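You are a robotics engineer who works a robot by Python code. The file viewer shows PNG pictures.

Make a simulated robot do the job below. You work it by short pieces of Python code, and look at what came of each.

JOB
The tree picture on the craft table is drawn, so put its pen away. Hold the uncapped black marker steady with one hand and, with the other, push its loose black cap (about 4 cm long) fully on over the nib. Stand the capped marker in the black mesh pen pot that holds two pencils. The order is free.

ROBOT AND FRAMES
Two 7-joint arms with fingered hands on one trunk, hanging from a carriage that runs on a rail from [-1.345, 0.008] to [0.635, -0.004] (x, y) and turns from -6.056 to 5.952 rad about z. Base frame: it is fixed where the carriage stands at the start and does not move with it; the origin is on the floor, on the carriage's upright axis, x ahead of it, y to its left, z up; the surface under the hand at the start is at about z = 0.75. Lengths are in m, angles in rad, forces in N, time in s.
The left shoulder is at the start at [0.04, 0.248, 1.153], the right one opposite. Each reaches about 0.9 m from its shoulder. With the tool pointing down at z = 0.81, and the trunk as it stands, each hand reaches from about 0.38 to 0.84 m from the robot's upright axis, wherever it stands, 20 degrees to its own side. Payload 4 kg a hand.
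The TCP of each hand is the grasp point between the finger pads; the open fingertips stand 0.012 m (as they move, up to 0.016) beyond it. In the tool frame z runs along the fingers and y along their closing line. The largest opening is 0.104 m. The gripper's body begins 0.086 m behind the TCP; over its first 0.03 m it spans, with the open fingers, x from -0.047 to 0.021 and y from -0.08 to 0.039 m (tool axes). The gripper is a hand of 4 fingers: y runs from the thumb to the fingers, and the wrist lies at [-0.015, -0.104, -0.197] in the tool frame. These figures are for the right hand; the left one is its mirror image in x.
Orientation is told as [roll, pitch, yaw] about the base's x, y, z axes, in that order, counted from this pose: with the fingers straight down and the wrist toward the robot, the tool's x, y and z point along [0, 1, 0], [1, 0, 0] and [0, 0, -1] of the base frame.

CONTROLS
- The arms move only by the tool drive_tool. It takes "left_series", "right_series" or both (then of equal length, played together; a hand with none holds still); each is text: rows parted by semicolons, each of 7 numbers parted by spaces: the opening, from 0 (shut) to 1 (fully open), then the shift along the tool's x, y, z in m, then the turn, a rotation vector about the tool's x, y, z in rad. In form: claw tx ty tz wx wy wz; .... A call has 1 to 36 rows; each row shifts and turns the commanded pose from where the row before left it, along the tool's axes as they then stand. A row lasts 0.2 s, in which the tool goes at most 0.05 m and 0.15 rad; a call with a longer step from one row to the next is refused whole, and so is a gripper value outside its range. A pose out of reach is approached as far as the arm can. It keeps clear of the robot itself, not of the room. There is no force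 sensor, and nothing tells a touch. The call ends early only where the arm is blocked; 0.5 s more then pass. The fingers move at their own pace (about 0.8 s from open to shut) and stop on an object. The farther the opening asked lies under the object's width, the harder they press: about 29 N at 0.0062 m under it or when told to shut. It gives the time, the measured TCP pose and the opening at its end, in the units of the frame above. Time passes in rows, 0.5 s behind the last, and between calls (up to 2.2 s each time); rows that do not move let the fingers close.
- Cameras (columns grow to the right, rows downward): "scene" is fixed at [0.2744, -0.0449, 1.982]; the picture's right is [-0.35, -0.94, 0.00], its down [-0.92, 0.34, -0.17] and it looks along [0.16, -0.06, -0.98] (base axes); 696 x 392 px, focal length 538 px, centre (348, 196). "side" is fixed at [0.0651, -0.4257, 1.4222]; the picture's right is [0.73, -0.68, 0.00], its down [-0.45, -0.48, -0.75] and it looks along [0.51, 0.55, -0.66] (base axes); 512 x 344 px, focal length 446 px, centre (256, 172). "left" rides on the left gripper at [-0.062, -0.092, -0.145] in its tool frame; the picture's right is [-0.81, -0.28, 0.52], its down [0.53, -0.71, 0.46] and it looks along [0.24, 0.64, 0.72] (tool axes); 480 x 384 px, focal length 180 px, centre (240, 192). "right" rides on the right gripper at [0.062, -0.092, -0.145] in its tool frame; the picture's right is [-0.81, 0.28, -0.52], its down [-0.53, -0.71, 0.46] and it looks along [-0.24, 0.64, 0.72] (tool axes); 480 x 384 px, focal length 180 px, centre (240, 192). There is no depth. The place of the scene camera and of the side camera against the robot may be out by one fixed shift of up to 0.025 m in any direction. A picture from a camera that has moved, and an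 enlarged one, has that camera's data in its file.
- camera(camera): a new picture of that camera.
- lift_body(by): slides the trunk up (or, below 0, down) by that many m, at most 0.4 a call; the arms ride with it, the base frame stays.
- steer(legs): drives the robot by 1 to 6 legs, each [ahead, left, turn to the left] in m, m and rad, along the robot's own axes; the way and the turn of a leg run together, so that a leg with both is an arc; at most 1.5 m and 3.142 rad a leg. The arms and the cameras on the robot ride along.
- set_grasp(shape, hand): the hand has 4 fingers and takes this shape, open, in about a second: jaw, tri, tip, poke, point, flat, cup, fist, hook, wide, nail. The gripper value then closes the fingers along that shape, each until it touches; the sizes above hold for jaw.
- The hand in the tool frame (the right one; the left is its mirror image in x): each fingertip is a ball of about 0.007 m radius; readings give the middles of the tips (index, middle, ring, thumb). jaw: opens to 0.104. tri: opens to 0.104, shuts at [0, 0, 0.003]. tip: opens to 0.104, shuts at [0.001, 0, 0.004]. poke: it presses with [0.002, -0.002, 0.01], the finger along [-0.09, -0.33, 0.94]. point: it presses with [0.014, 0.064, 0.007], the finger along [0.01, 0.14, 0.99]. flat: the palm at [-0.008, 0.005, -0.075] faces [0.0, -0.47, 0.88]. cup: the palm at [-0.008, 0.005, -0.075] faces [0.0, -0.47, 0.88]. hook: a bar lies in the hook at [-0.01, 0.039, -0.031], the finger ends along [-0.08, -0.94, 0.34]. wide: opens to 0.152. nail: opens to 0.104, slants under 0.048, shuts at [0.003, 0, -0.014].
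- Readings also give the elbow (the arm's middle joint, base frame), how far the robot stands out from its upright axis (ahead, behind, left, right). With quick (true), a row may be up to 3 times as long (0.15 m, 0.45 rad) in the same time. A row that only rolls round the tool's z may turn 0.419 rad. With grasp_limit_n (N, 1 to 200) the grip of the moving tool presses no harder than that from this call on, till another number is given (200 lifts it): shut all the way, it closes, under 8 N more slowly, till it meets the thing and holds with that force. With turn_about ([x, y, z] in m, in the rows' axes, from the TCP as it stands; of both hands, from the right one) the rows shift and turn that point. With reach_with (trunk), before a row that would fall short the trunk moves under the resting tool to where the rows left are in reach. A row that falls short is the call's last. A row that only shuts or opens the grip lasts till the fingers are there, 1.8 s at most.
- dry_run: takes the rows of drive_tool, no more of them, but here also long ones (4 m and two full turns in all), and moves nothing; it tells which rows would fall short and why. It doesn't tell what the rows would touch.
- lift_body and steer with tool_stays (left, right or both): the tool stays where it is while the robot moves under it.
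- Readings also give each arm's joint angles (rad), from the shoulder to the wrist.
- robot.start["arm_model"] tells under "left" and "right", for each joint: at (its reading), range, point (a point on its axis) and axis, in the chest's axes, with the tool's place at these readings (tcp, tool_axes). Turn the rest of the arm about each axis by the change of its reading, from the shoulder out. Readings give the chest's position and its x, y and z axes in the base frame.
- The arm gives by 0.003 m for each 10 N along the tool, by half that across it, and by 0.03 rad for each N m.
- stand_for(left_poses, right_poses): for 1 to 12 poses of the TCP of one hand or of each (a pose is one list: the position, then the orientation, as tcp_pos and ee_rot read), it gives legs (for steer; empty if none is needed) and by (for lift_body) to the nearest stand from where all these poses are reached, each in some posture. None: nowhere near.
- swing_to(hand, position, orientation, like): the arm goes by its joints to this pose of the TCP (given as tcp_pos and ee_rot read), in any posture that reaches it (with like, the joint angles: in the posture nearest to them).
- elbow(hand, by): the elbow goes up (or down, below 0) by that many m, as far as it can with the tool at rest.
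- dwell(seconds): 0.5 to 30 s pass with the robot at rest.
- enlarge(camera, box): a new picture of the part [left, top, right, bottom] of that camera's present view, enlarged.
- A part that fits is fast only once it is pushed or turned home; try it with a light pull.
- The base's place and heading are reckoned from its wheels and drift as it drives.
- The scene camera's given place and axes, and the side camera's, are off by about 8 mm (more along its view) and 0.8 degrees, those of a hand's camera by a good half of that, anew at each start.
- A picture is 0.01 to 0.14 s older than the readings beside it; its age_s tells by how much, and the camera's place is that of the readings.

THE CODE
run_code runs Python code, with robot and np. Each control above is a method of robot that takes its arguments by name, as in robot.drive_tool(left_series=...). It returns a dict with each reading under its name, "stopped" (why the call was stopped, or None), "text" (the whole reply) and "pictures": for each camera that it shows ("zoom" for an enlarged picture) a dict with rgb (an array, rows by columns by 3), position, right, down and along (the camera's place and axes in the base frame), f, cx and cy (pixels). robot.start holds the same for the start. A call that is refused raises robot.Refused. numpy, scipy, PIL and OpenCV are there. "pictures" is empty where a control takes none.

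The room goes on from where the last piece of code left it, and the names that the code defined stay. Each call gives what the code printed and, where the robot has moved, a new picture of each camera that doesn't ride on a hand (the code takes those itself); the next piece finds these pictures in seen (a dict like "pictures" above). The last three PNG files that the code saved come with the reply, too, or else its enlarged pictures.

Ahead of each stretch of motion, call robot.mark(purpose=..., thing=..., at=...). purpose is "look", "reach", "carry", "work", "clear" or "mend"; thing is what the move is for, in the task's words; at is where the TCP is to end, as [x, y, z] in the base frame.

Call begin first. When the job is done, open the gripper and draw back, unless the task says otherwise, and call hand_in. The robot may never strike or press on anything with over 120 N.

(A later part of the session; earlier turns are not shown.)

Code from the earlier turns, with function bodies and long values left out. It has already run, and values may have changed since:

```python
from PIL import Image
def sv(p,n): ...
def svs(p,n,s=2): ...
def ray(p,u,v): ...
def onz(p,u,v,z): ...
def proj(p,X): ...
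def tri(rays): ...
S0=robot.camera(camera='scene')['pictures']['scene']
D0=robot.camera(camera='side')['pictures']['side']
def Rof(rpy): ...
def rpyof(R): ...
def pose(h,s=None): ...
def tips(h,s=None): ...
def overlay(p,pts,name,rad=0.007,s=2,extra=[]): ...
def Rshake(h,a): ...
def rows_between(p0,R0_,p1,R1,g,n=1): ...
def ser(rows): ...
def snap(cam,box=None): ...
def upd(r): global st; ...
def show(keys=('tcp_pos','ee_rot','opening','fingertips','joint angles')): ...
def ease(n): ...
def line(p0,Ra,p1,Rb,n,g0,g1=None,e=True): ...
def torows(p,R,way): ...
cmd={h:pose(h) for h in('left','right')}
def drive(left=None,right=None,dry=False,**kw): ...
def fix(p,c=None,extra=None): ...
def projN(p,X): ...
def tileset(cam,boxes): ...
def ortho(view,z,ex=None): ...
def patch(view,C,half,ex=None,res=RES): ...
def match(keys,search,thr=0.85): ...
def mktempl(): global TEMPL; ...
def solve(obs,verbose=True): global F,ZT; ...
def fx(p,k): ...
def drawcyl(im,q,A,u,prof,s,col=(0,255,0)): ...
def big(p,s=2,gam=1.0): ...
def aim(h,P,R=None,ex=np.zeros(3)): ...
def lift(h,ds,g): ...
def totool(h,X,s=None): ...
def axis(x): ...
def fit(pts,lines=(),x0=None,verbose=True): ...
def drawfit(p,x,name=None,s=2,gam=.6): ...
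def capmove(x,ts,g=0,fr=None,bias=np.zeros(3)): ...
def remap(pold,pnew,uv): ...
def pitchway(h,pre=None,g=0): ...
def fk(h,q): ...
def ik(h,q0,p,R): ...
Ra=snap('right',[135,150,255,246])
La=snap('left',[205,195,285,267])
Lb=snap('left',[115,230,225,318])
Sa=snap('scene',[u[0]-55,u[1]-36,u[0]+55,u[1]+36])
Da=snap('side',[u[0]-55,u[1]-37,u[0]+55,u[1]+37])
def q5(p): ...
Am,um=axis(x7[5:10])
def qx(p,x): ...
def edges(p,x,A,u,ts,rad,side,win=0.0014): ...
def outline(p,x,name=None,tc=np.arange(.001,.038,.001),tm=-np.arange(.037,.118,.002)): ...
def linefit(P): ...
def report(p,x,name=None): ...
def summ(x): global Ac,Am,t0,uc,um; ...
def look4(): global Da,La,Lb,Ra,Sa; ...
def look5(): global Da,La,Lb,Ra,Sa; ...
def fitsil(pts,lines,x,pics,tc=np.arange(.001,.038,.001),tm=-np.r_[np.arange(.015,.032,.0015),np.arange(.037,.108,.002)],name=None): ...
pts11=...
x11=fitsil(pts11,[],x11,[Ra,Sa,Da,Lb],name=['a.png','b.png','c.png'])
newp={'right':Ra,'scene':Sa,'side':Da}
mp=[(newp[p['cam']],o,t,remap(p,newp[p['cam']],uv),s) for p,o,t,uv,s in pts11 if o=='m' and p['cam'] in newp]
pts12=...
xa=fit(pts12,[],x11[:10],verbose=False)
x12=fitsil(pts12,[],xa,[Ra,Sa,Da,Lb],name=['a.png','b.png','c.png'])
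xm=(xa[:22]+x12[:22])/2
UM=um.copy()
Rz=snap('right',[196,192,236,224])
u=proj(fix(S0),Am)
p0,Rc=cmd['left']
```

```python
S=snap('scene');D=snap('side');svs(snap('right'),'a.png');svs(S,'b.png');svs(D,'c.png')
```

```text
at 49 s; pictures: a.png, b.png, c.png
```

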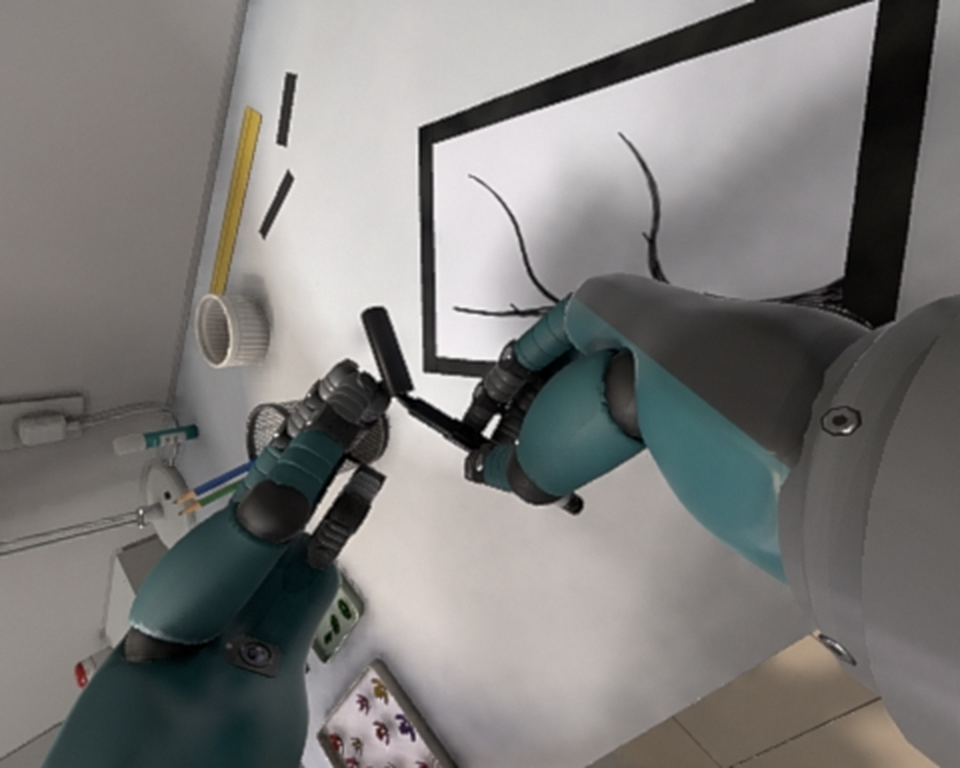

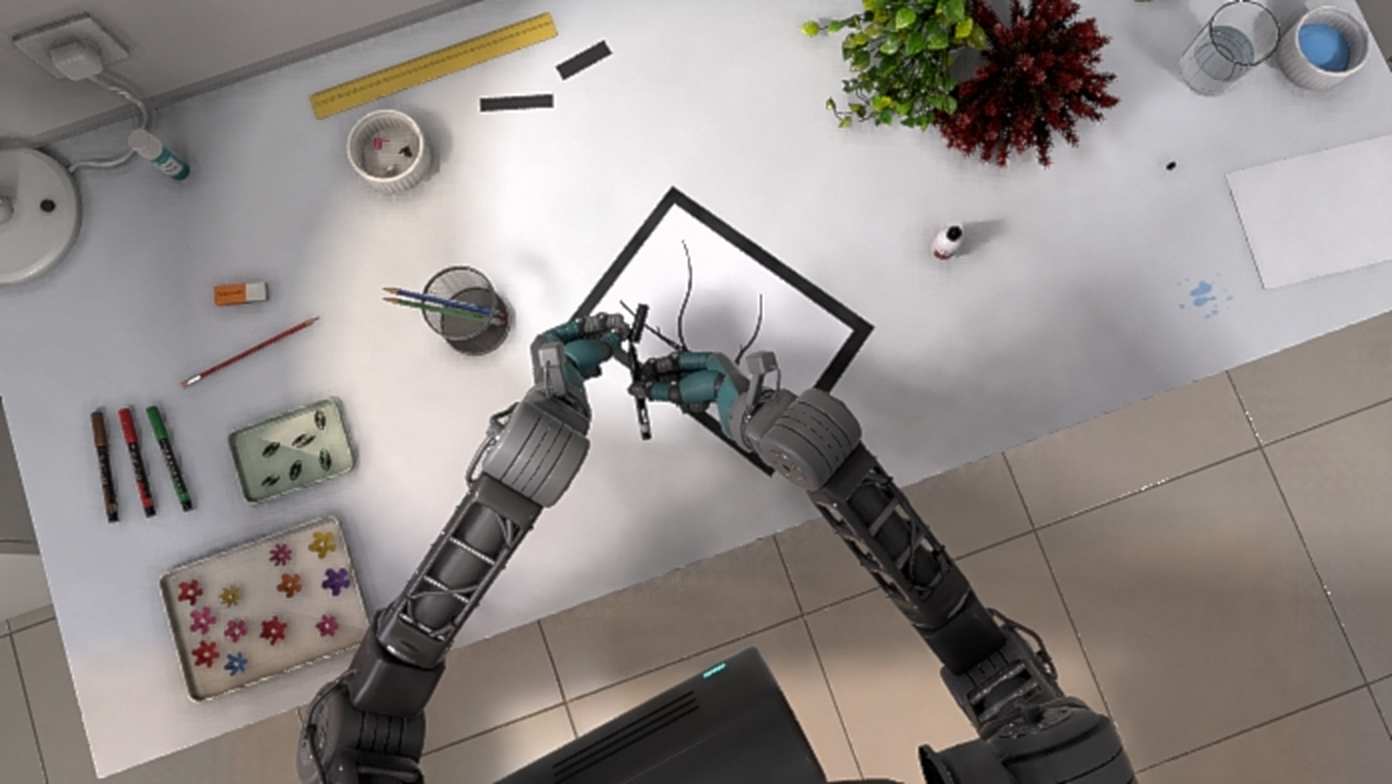

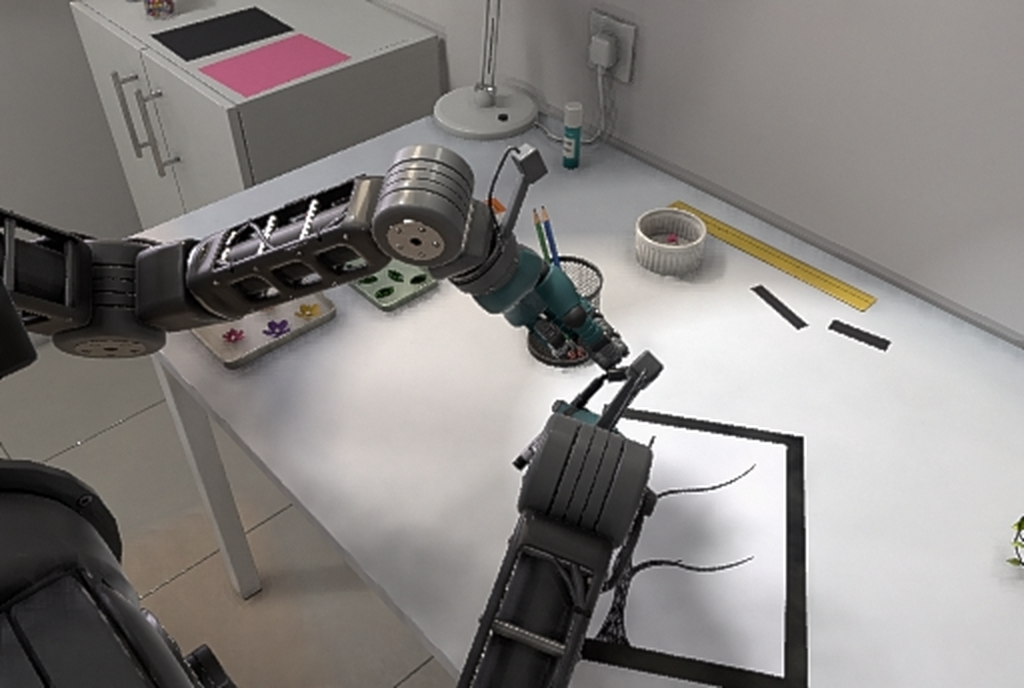

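```python
Rz=snap('right',[180,182,220,214]);Lz=snap('left',[222,228,302,292])
u=proj(fix(D0),Am);Dz=snap('side',[u[0]-12,u[1]-12,u[0]+21,u[1]+10]);u=proj(fix(S0),Am);Sz=snap('scene',[u[0]-20,u[1]-20,u[0]+24,u[1]+8])
Image.fromarray(np.hstack([big(Rz,2,.45),big(Lz,2,.45)])).save('a.png');Image.fromarray(big(Dz,2,.45)).save('b.png');Image.fromarray(big(Sz,2,.45)).save('c.png')
```

```text
at 49 s; pictures: a.png, b.png, c.png
```

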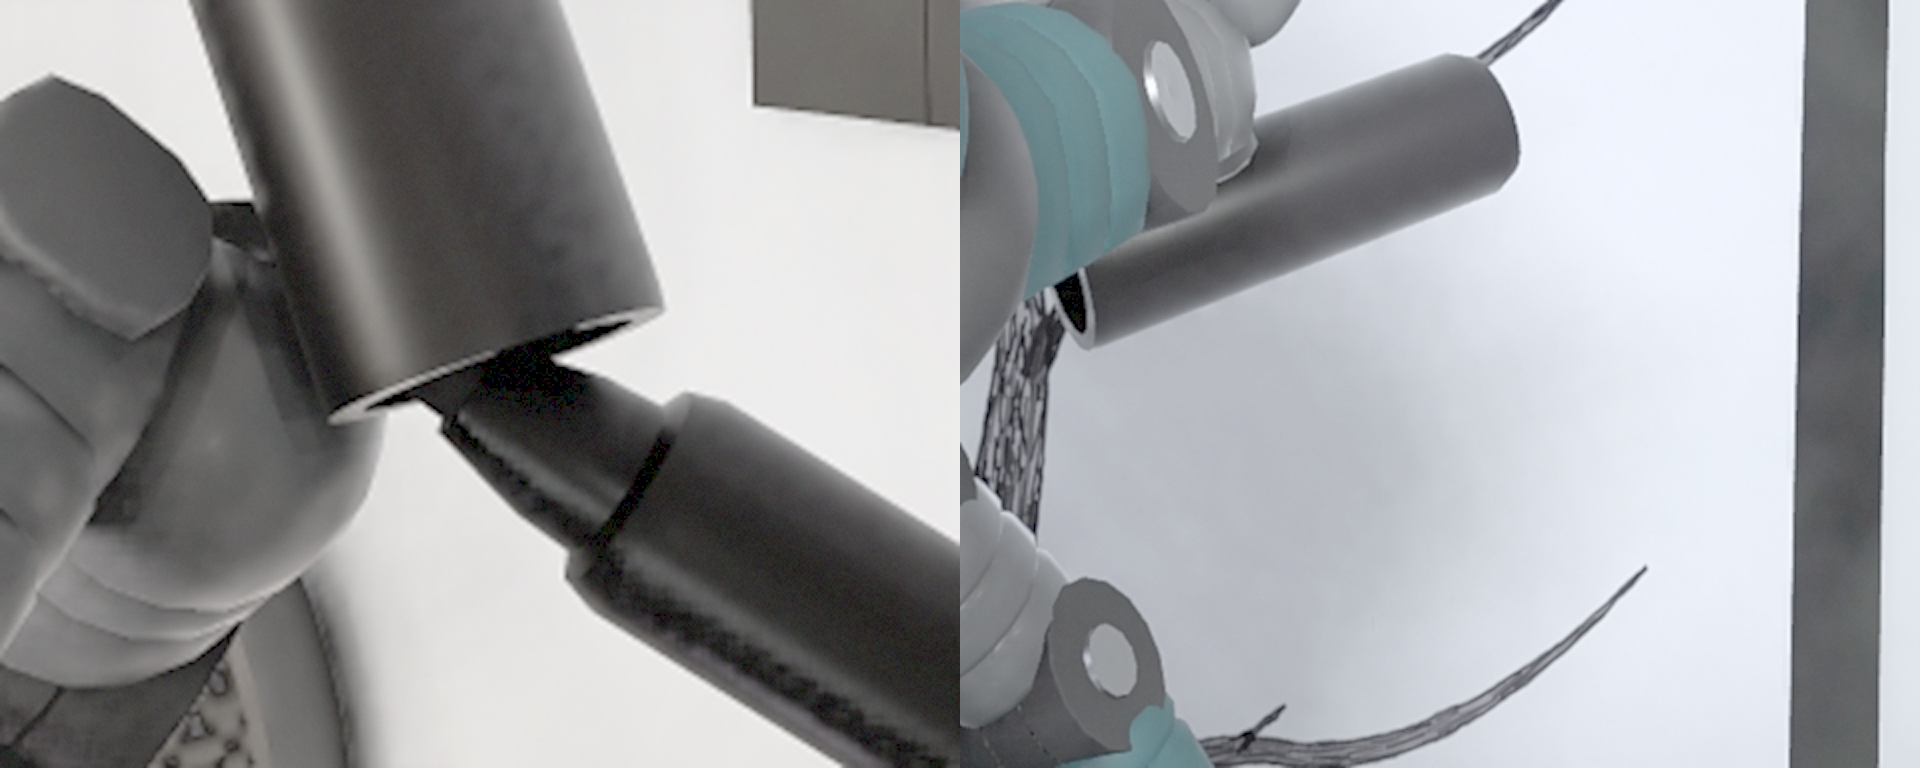

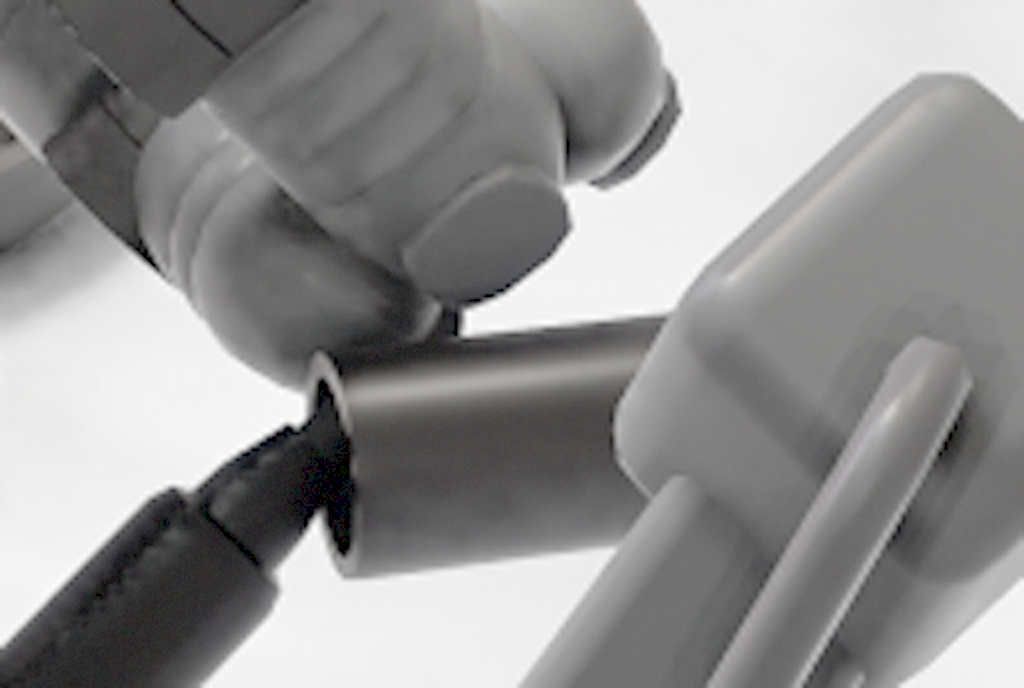

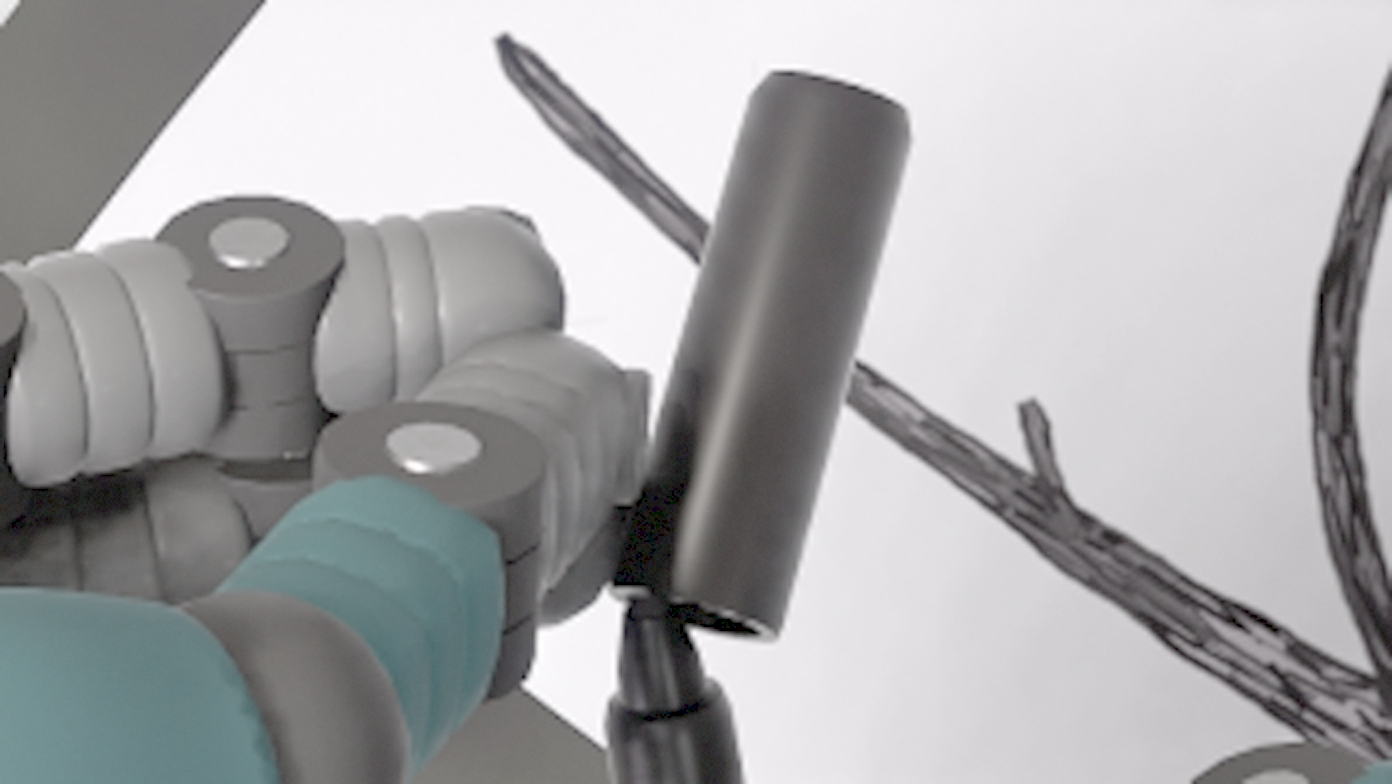

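```python
def qq(p): return qx(p,xm)
def T(obs_): 
    X,e=tri([ray(qq(p),u/2,v/2) for p,(u,v) in obs_]);return X,e
Mo,e=T([(Rz,(497,363)),(Sz,(695,609)),(Dz,(333,463))]);print('mouth',Mo,e)
To,e=T([(Ra,(391,66)),(Sz,(838,98)),(Lz,(532,122))]);print('top',To,e,np.linalg.norm(To-Mo));c=(To-Mo)/np.linalg.norm(To-Mo)
Nk,e=T([(Rz,(628,483)),(Sz,(668,705)),(Dz,(225,537))]);print('neck front',Nk,e)
Ta,e=T([(Sa,(754,686)),(Da,(262,610))]);m=(Nk-Ta)/np.linalg.norm(Nk-Ta);Ti=Nk+m*.012;print('m',m,'c',c,np.degrees(np.arccos(m@c)),'tip',Ti)
print('tip depth',(Ti-Mo)@c,'radial',Ti-Mo-c*((Ti-Mo)@c),np.linalg.norm(Ti-Mo-c*((Ti-Mo)@c)))
Fm,e=T([(Rz,(235,425)),(Dz,(312,272))]);print('middle',Fm,e,tips('left')[1]+xm[10:13])
for n,X in(('middle',Fm),('middle r',tips('left')[1]+xm[10:13]),('thumb r',tips('left')[3]+xm[10:13]),('index r',tips('left')[0]+xm[10:13])):
    d=X-Mo;print(n,'along',d@c,'radial',d-c*(d@c),np.linalg.norm(d-c*(d@c)))
print(pose('left')[1].T)
```

```text
mouth [ 0.5274 -0.0684  0.8919] [0.0005 0.0005 0.0003]
top [ 0.5608 -0.0913  0.8921] [0.0005 0.0004 0.0003] 0.04055106494477004
neck front [ 0.5229 -0.0645  0.8862] [0.0003 0.0001 0.0003]
m [ 0.7787 -0.1628  0.6059] c [ 0.8245 -0.5659  0.0062] 42.44806899560149 tip [ 0.5323 -0.0664  0.8934]
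tip depth 0.0029312596627006984 radial [0.0025 0.0037 0.0015] 0.004680889174500386
middle [ 0.5332 -0.0609  0.8971] [0.0004 0.0004] [ 0.5378 -0.0615  0.8902]
middle along 0.0006076994230607538 radial [0.0053 0.0078 0.0052] 0.010792491893491553
middle r along 0.004729744400563642 radial [ 0.0066  0.0096 -0.0017] 0.011728256469661991
thumb r along 0.010015074963760797 radial [0.006  0.0089 0.0085] 0.013683368247456215
index r along 0.01915741940512041 radial [0.011  0.0161 0.0075] 0.020866821831144407
[[-0.7779  0.1804 -0.6019]
 [ 0.5878  0.5476 -0.5956]
 [ 0.2222 -0.8171 -0.532 ]]
at 49 s; pictures: none, as the robot has not moved
```

```python
robot.mark(purpose='mend',thing='black cap, slipped from the left fingers: thread it back on the nib',at=[0.54,-0.059,0.899])
n_=Ti-Mo-c*((Ti-Mo)@c);n_/=np.linalg.norm(n_)
p0,Rc=cmd['left']
r=drive(left=[(p0-c*a_-n_*b_,Rc,0) for a_,b_ in((.0003,.0006),(.0013,.0009),(.0023,.001),(.0033,.001))])
show(('tcp_pos','fingertips','opening'))
def lookcap():
    global Rz,Lz,Dz,Sz,Ra
    Rz=snap('right',[170,172,225,216]);Lz=snap('left',[222,228,302,292]);Ra=snap('right',[130,145,270,257])
    u=proj(fix(D0),Am);Dz=snap('side',[u[0]-14,u[1]-20,u[0]+28,u[1]+8]);u=proj(fix(S0),Am);Sz=snap('scene',[u[0]-20,u[1]-20,u[0]+24,u[1]+8])
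    Image.fromarray(np.hstack([big(Ra,2,.5),big(Rz,2,.45)])).save('a.png');Image.fromarray(np.hstack([big(Dz,2,.45),big(Lz,2,.45)[:688]])).save('b.png');Image.fromarray(big(Sz,2,.45)).save('c.png')
lookcap()
```

```text
left pos [ 0.5393 -0.058   0.8965] err [-0.0001  0.001  -0.0044] roterr [0.003  0.0023 0.0019] open 0.0
t 50.6 stopped None
t 50.6 stopped None
  left tcp_pos [0.5393, -0.058, 0.8965]
  left fingertips [[-0.0096, 0.0052, 0.0042], [0.0092, 0.0019, 0.0028], [0.0251, -0.0064, -0.0588], [-0.001, -0.0031, 0.0032]]
  left opening 0.0
  right tcp_pos [0.4893, -0.0608, 0.8587]
  right fingertips [[0.0088, 0.0113, 0.0047], [-0.0086, 0.0083, 0.003], [-0.0259, -0.0037, -0.0663], [0.0027, -0.0107, 0.0027]]
  right opening 0.0071
at 51 s; pictures: scene, side, a.png, b.png, c.png
```

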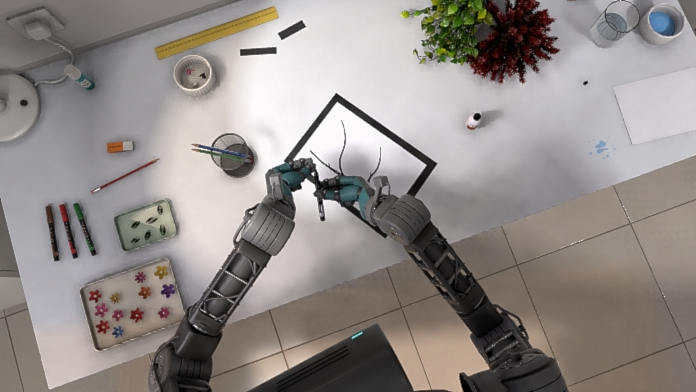

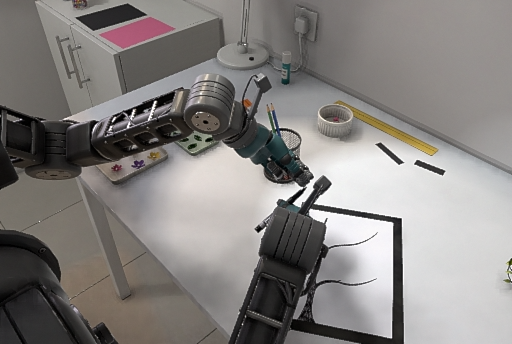

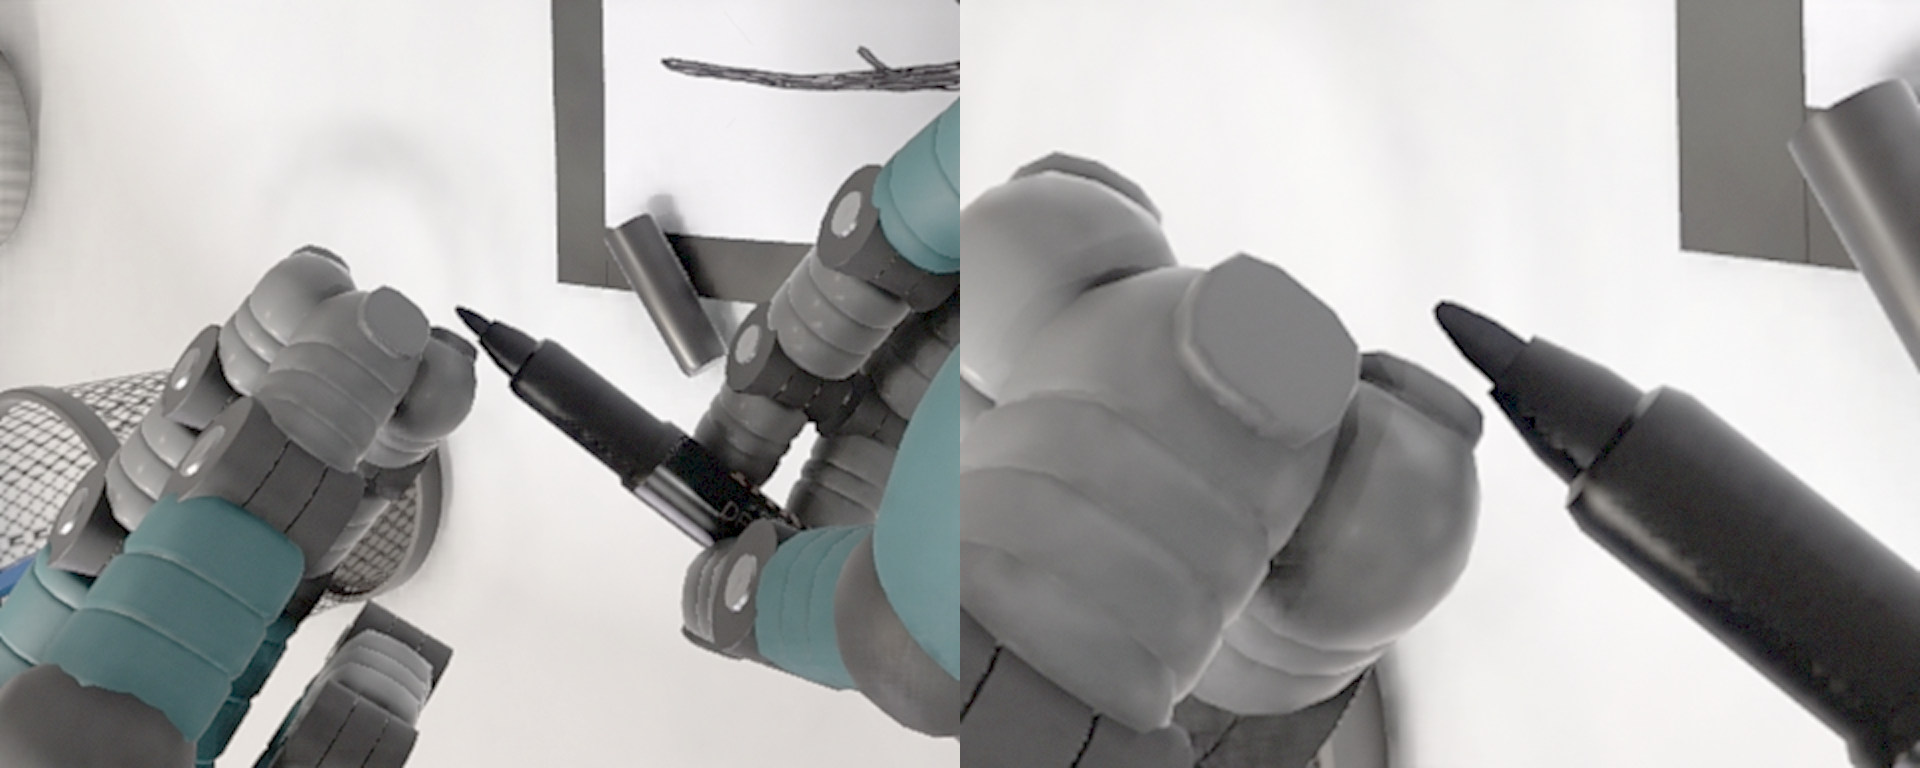

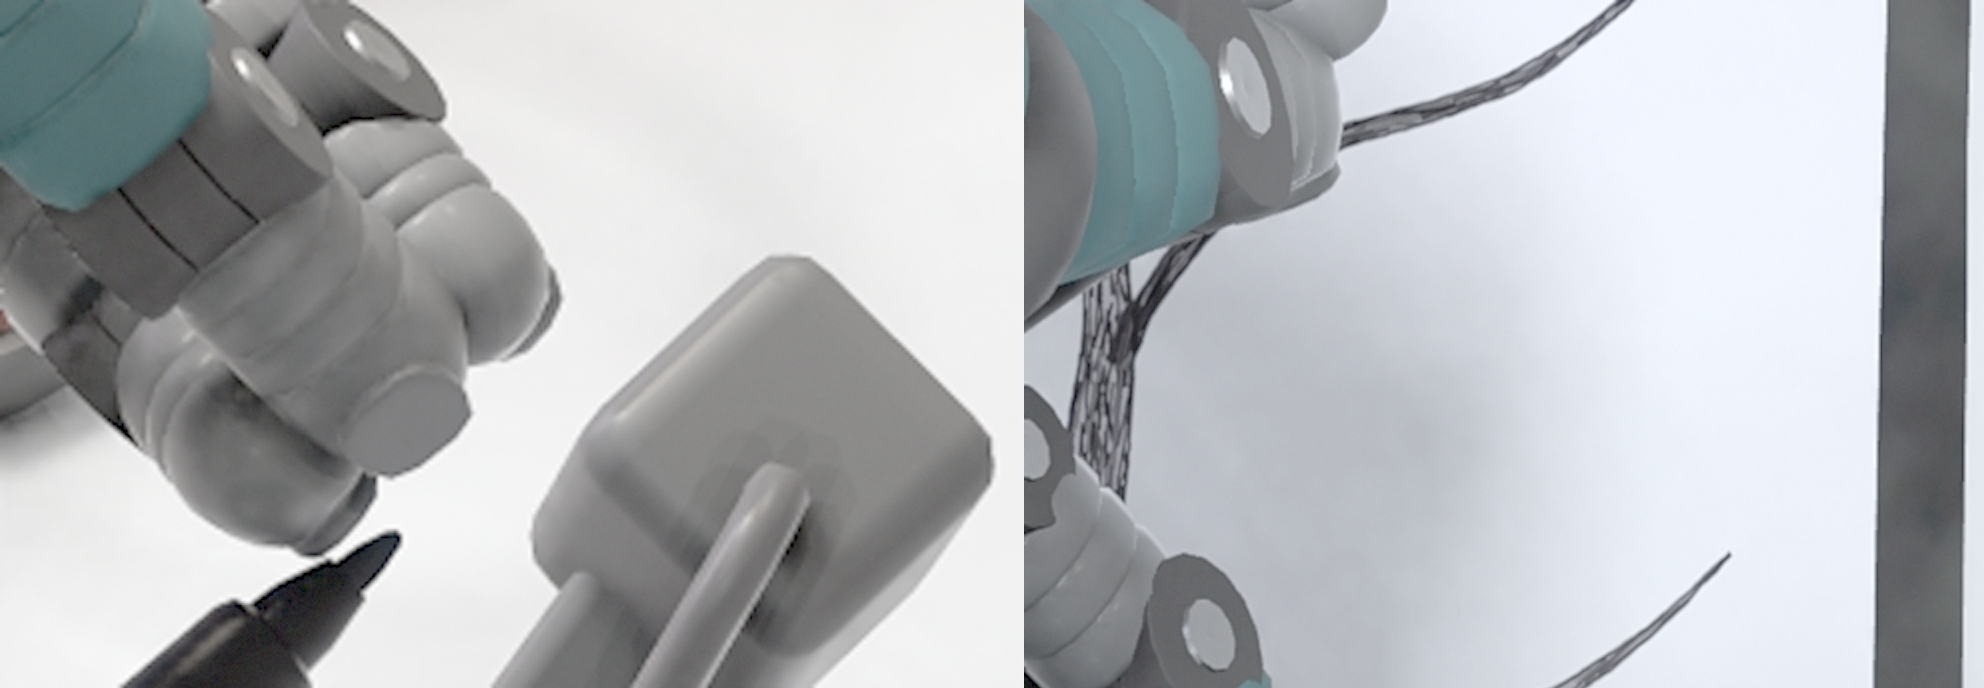

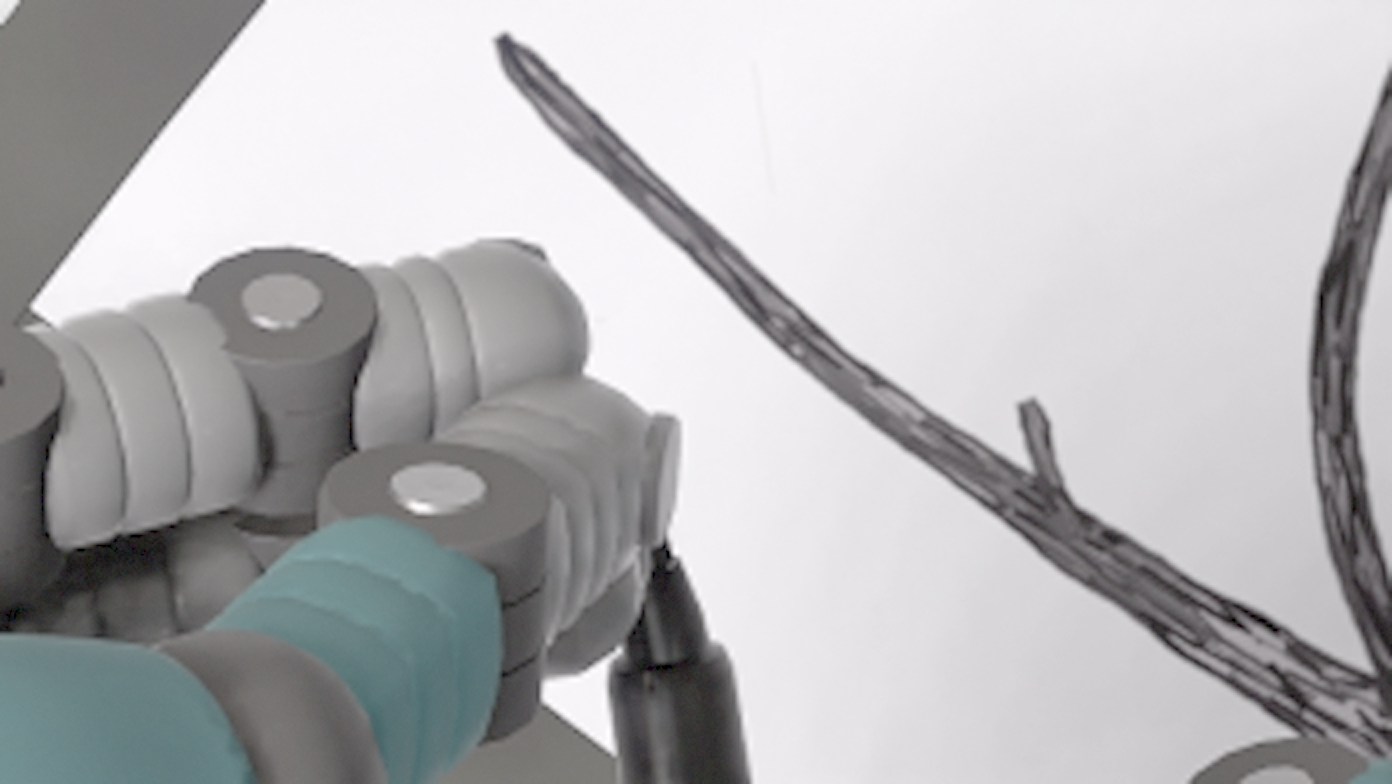

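```python
Rc1=snap('right',[205,165,255,205]);q=fix(Rc1)
print('top',onz(fix(Ra),628/2,222/2,.758),'mouth',onz(fix(Ra),706/2,365/2,.758))
Cm=(onz(fix(Ra),628/2,222/2,.758)+onz(fix(Ra),706/2,365/2,.758))/2
Lfull=snap('left');print(proj(fix(Lfull),Cm),proj(fix(D0),Cm),proj(fix(S0),Cm))
u=proj(fix(D0),Cm);Dc=snap('side',[u[0]-30,u[1]-20,u[0]+30,u[1]+20]);u=proj(fix(S0),Cm);Sc=snap('scene',[u[0]-40,u[1]-23,u[0]+40,u[1]+23])
Image.fromarray(np.hstack([big(Rc1,2,.5),big(Lfull,2,.7)])).save('a.png');Image.fromarray(big(Dc,2,.5)).save('b.png');Image.fromarray(big(Sc,2,.5)).save('c.png')
```

```text
top [ 0.5919 -0.0355  0.758 ] mouth [ 0.5534 -0.0198  0.758 ]
[205.035  202.5268] [299.0689 214.2487] [297.5316 171.3349]
at 52 s; pictures: a.png, b.png, c.png
```

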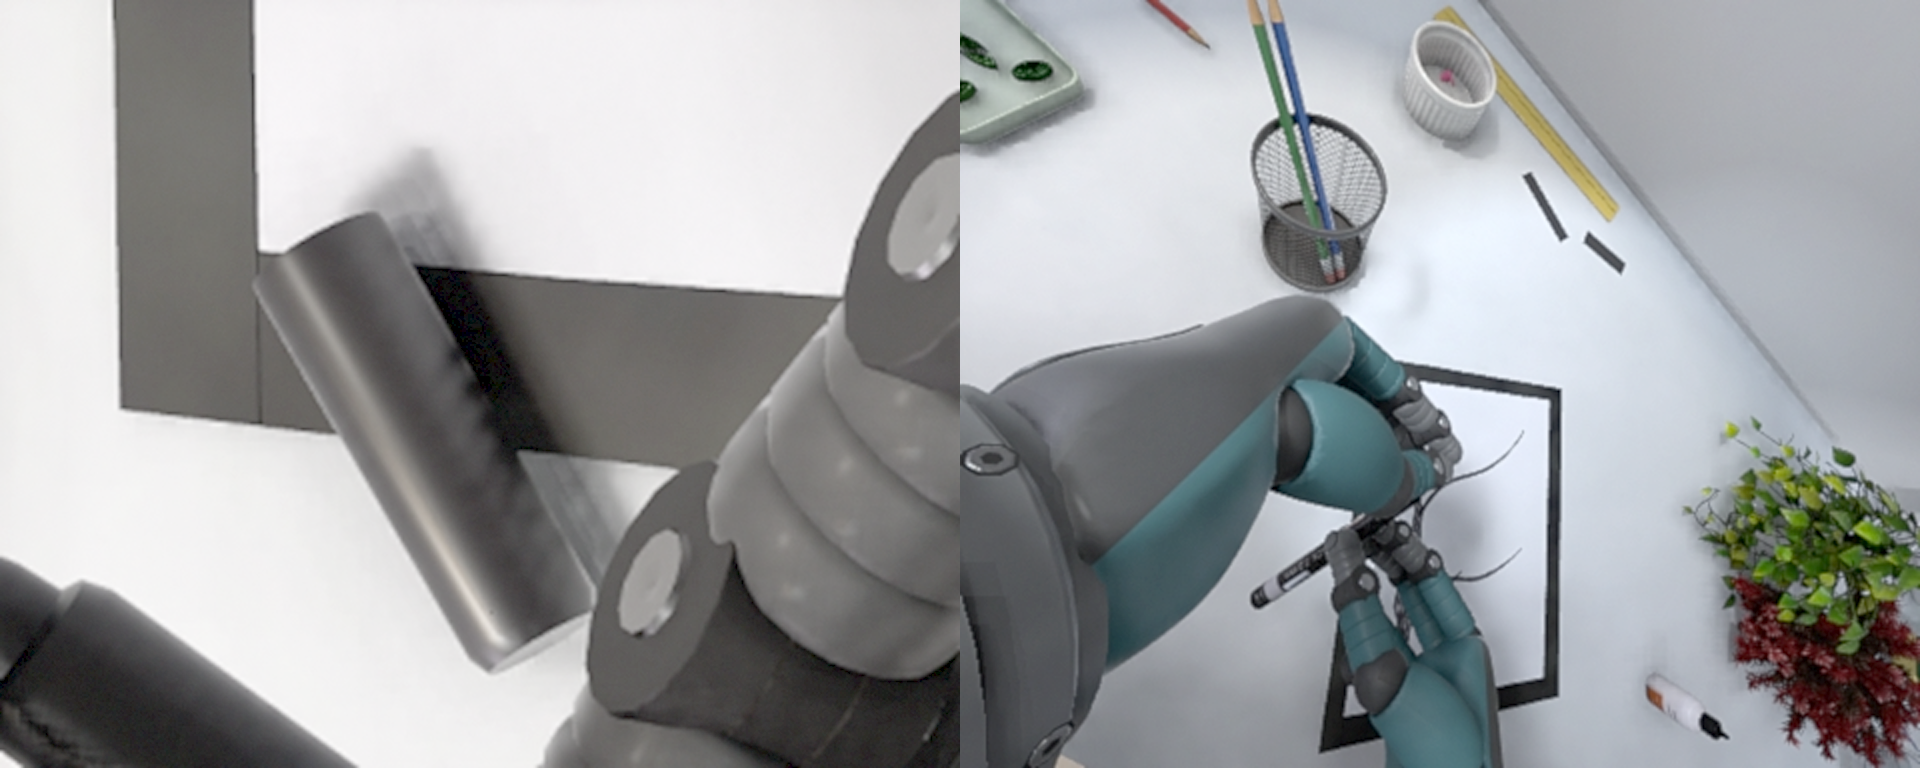

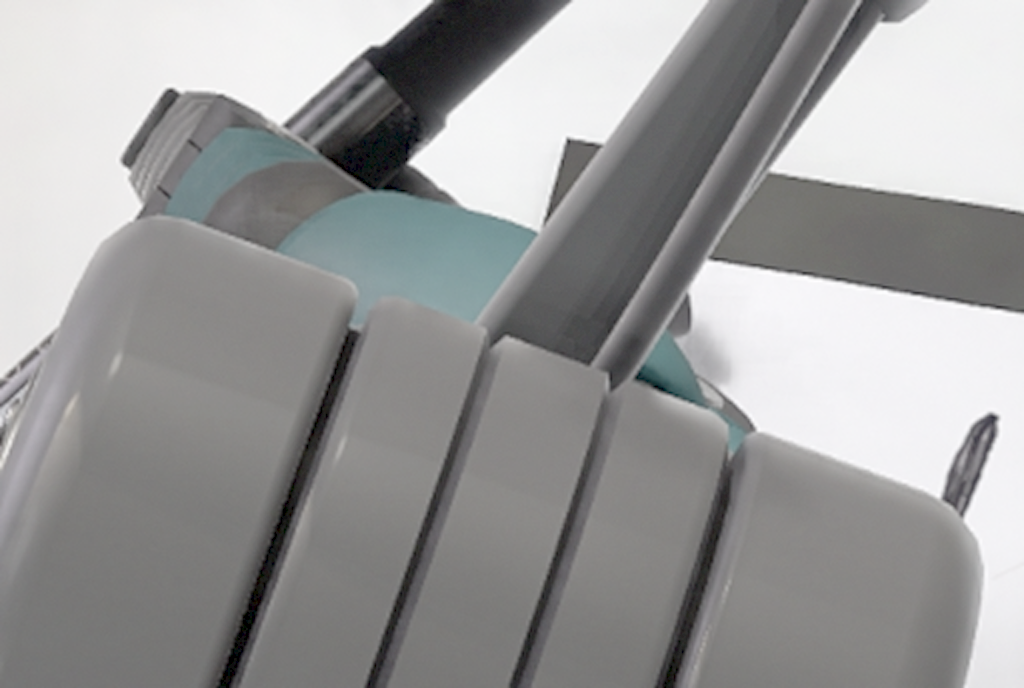

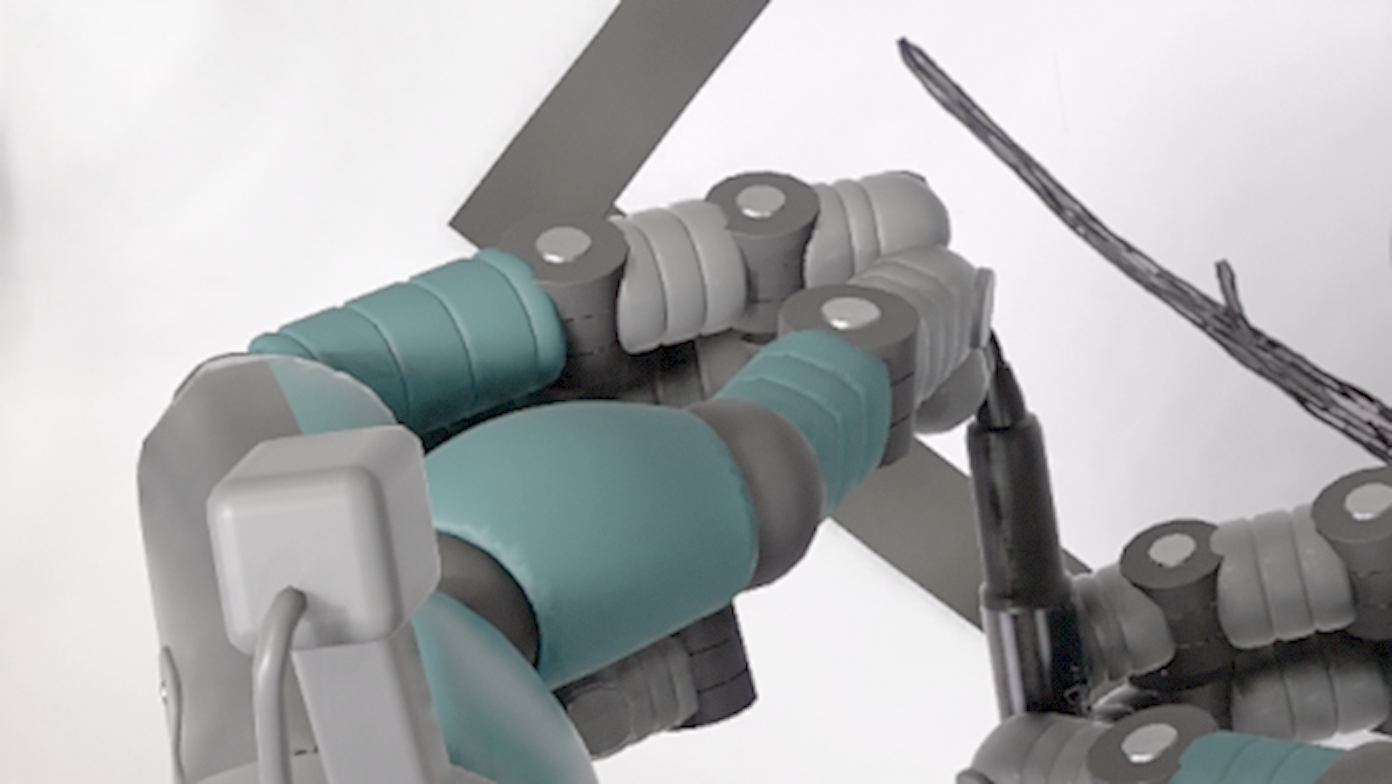

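```python
Sa=snap('scene');Da=snap('side');Ra_=snap('right');La=snap('left')
svs(Sa,'Sa.png',2);svs(Da,'Da.png',2);svs(Ra_,'Ra.png',2)
```

```text
at 52 s; pictures: Sa.png, Da.png, Ra.png
```

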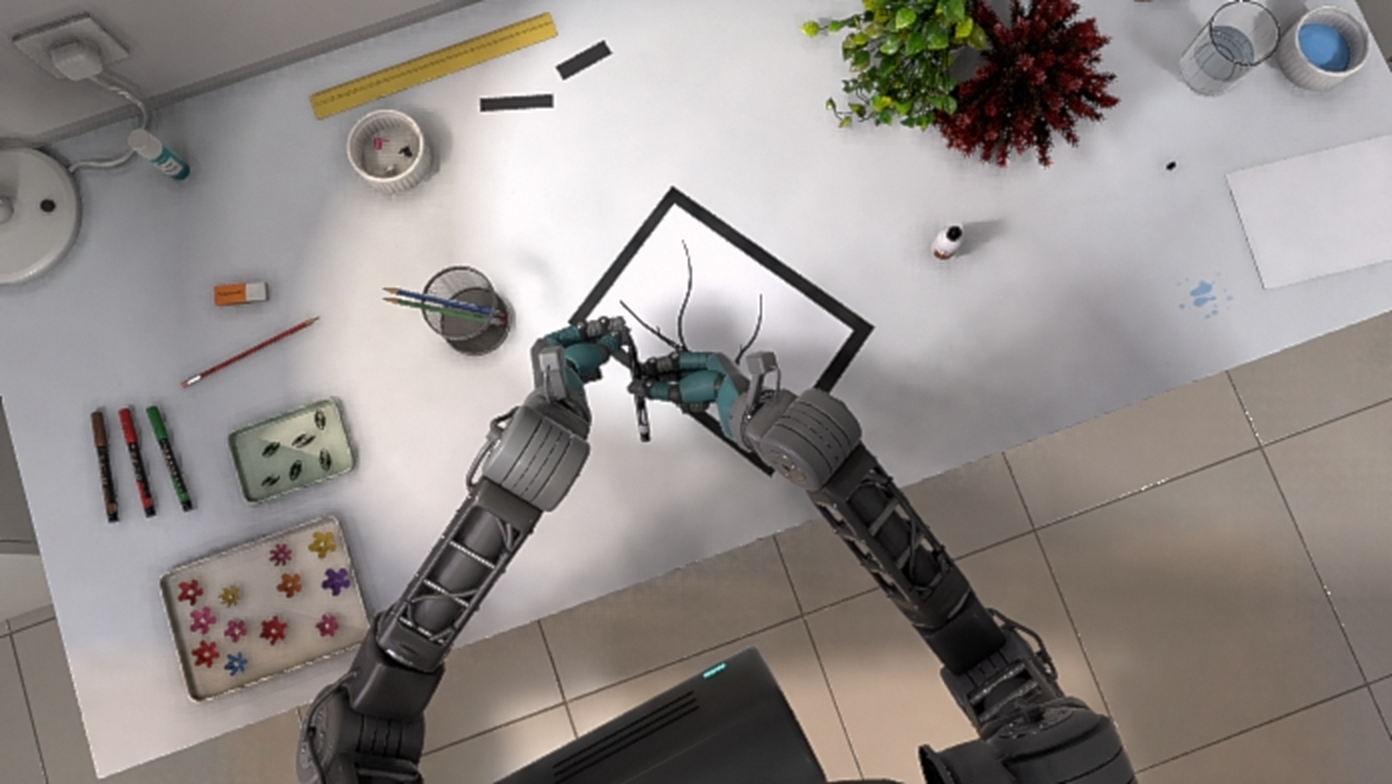

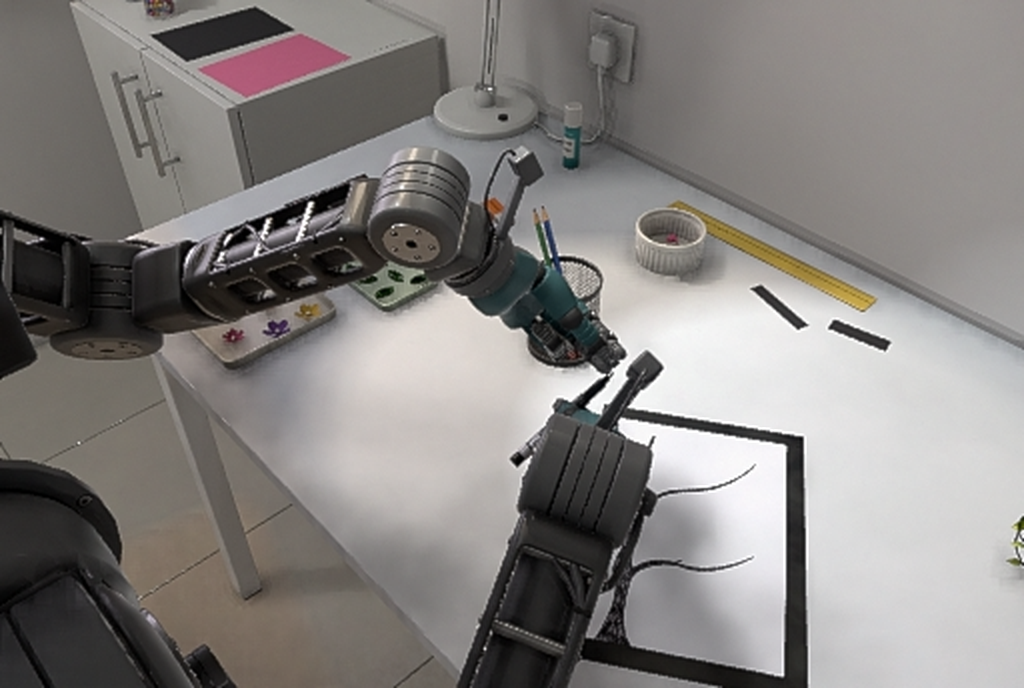

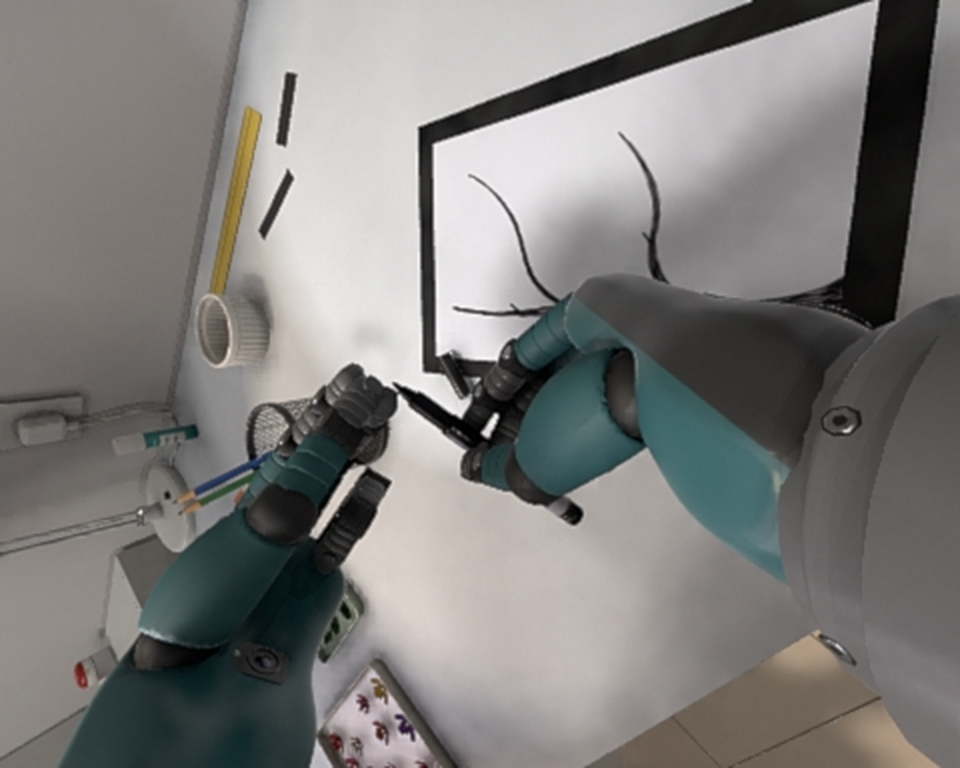

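```python
ims=[snap('right',[205,168,250,204]) for i in range(6)]
avg=np.mean([i['rgb'].astype(float) for i in ims],0)
p=dict(ims[0]);p['rgb']=avg.astype(np.uint8);Rc2=p
Image.fromarray(big(p,2,.45)).save('a.png');print(p['rgb'].shape)
```

```text
(384, 480, 3)
at 52 s; pictures: a.png
```

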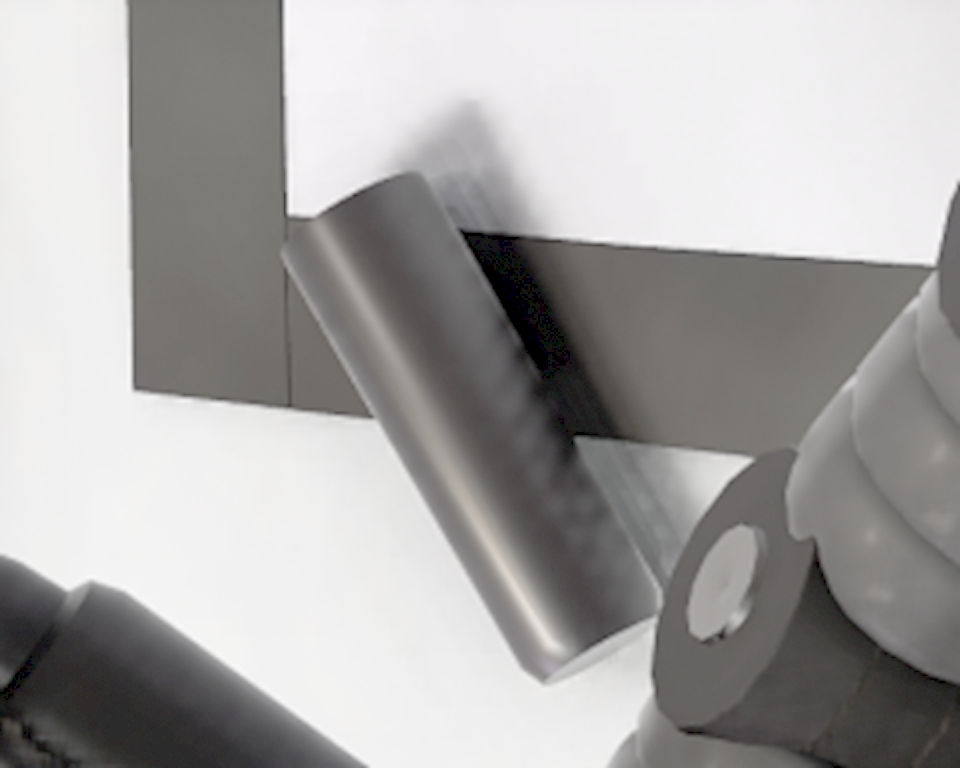

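```python
Ra=snap('right',[185,175,305,271]);La=snap('left')
m=cmd['right'][0]
u=proj(fix(S0),m);Sa=snap('scene',[u[0]-55,u[1]-36,u[0]+55,u[1]+36])
u=proj(fix(D0),m);Da=snap('side',[u[0]-48,u[1]-32,u[0]+48,u[1]+32])
Image.fromarray(np.hstack([big(Ra,2,.55),big(La,2,.55)])).save('a.png');Image.fromarray(big(Sa,2,.55)).save('b.png');Image.fromarray(big(Da,2,.55)).save('c.png')
```

```text
at 52 s; pictures: a.png, b.png, c.png
```

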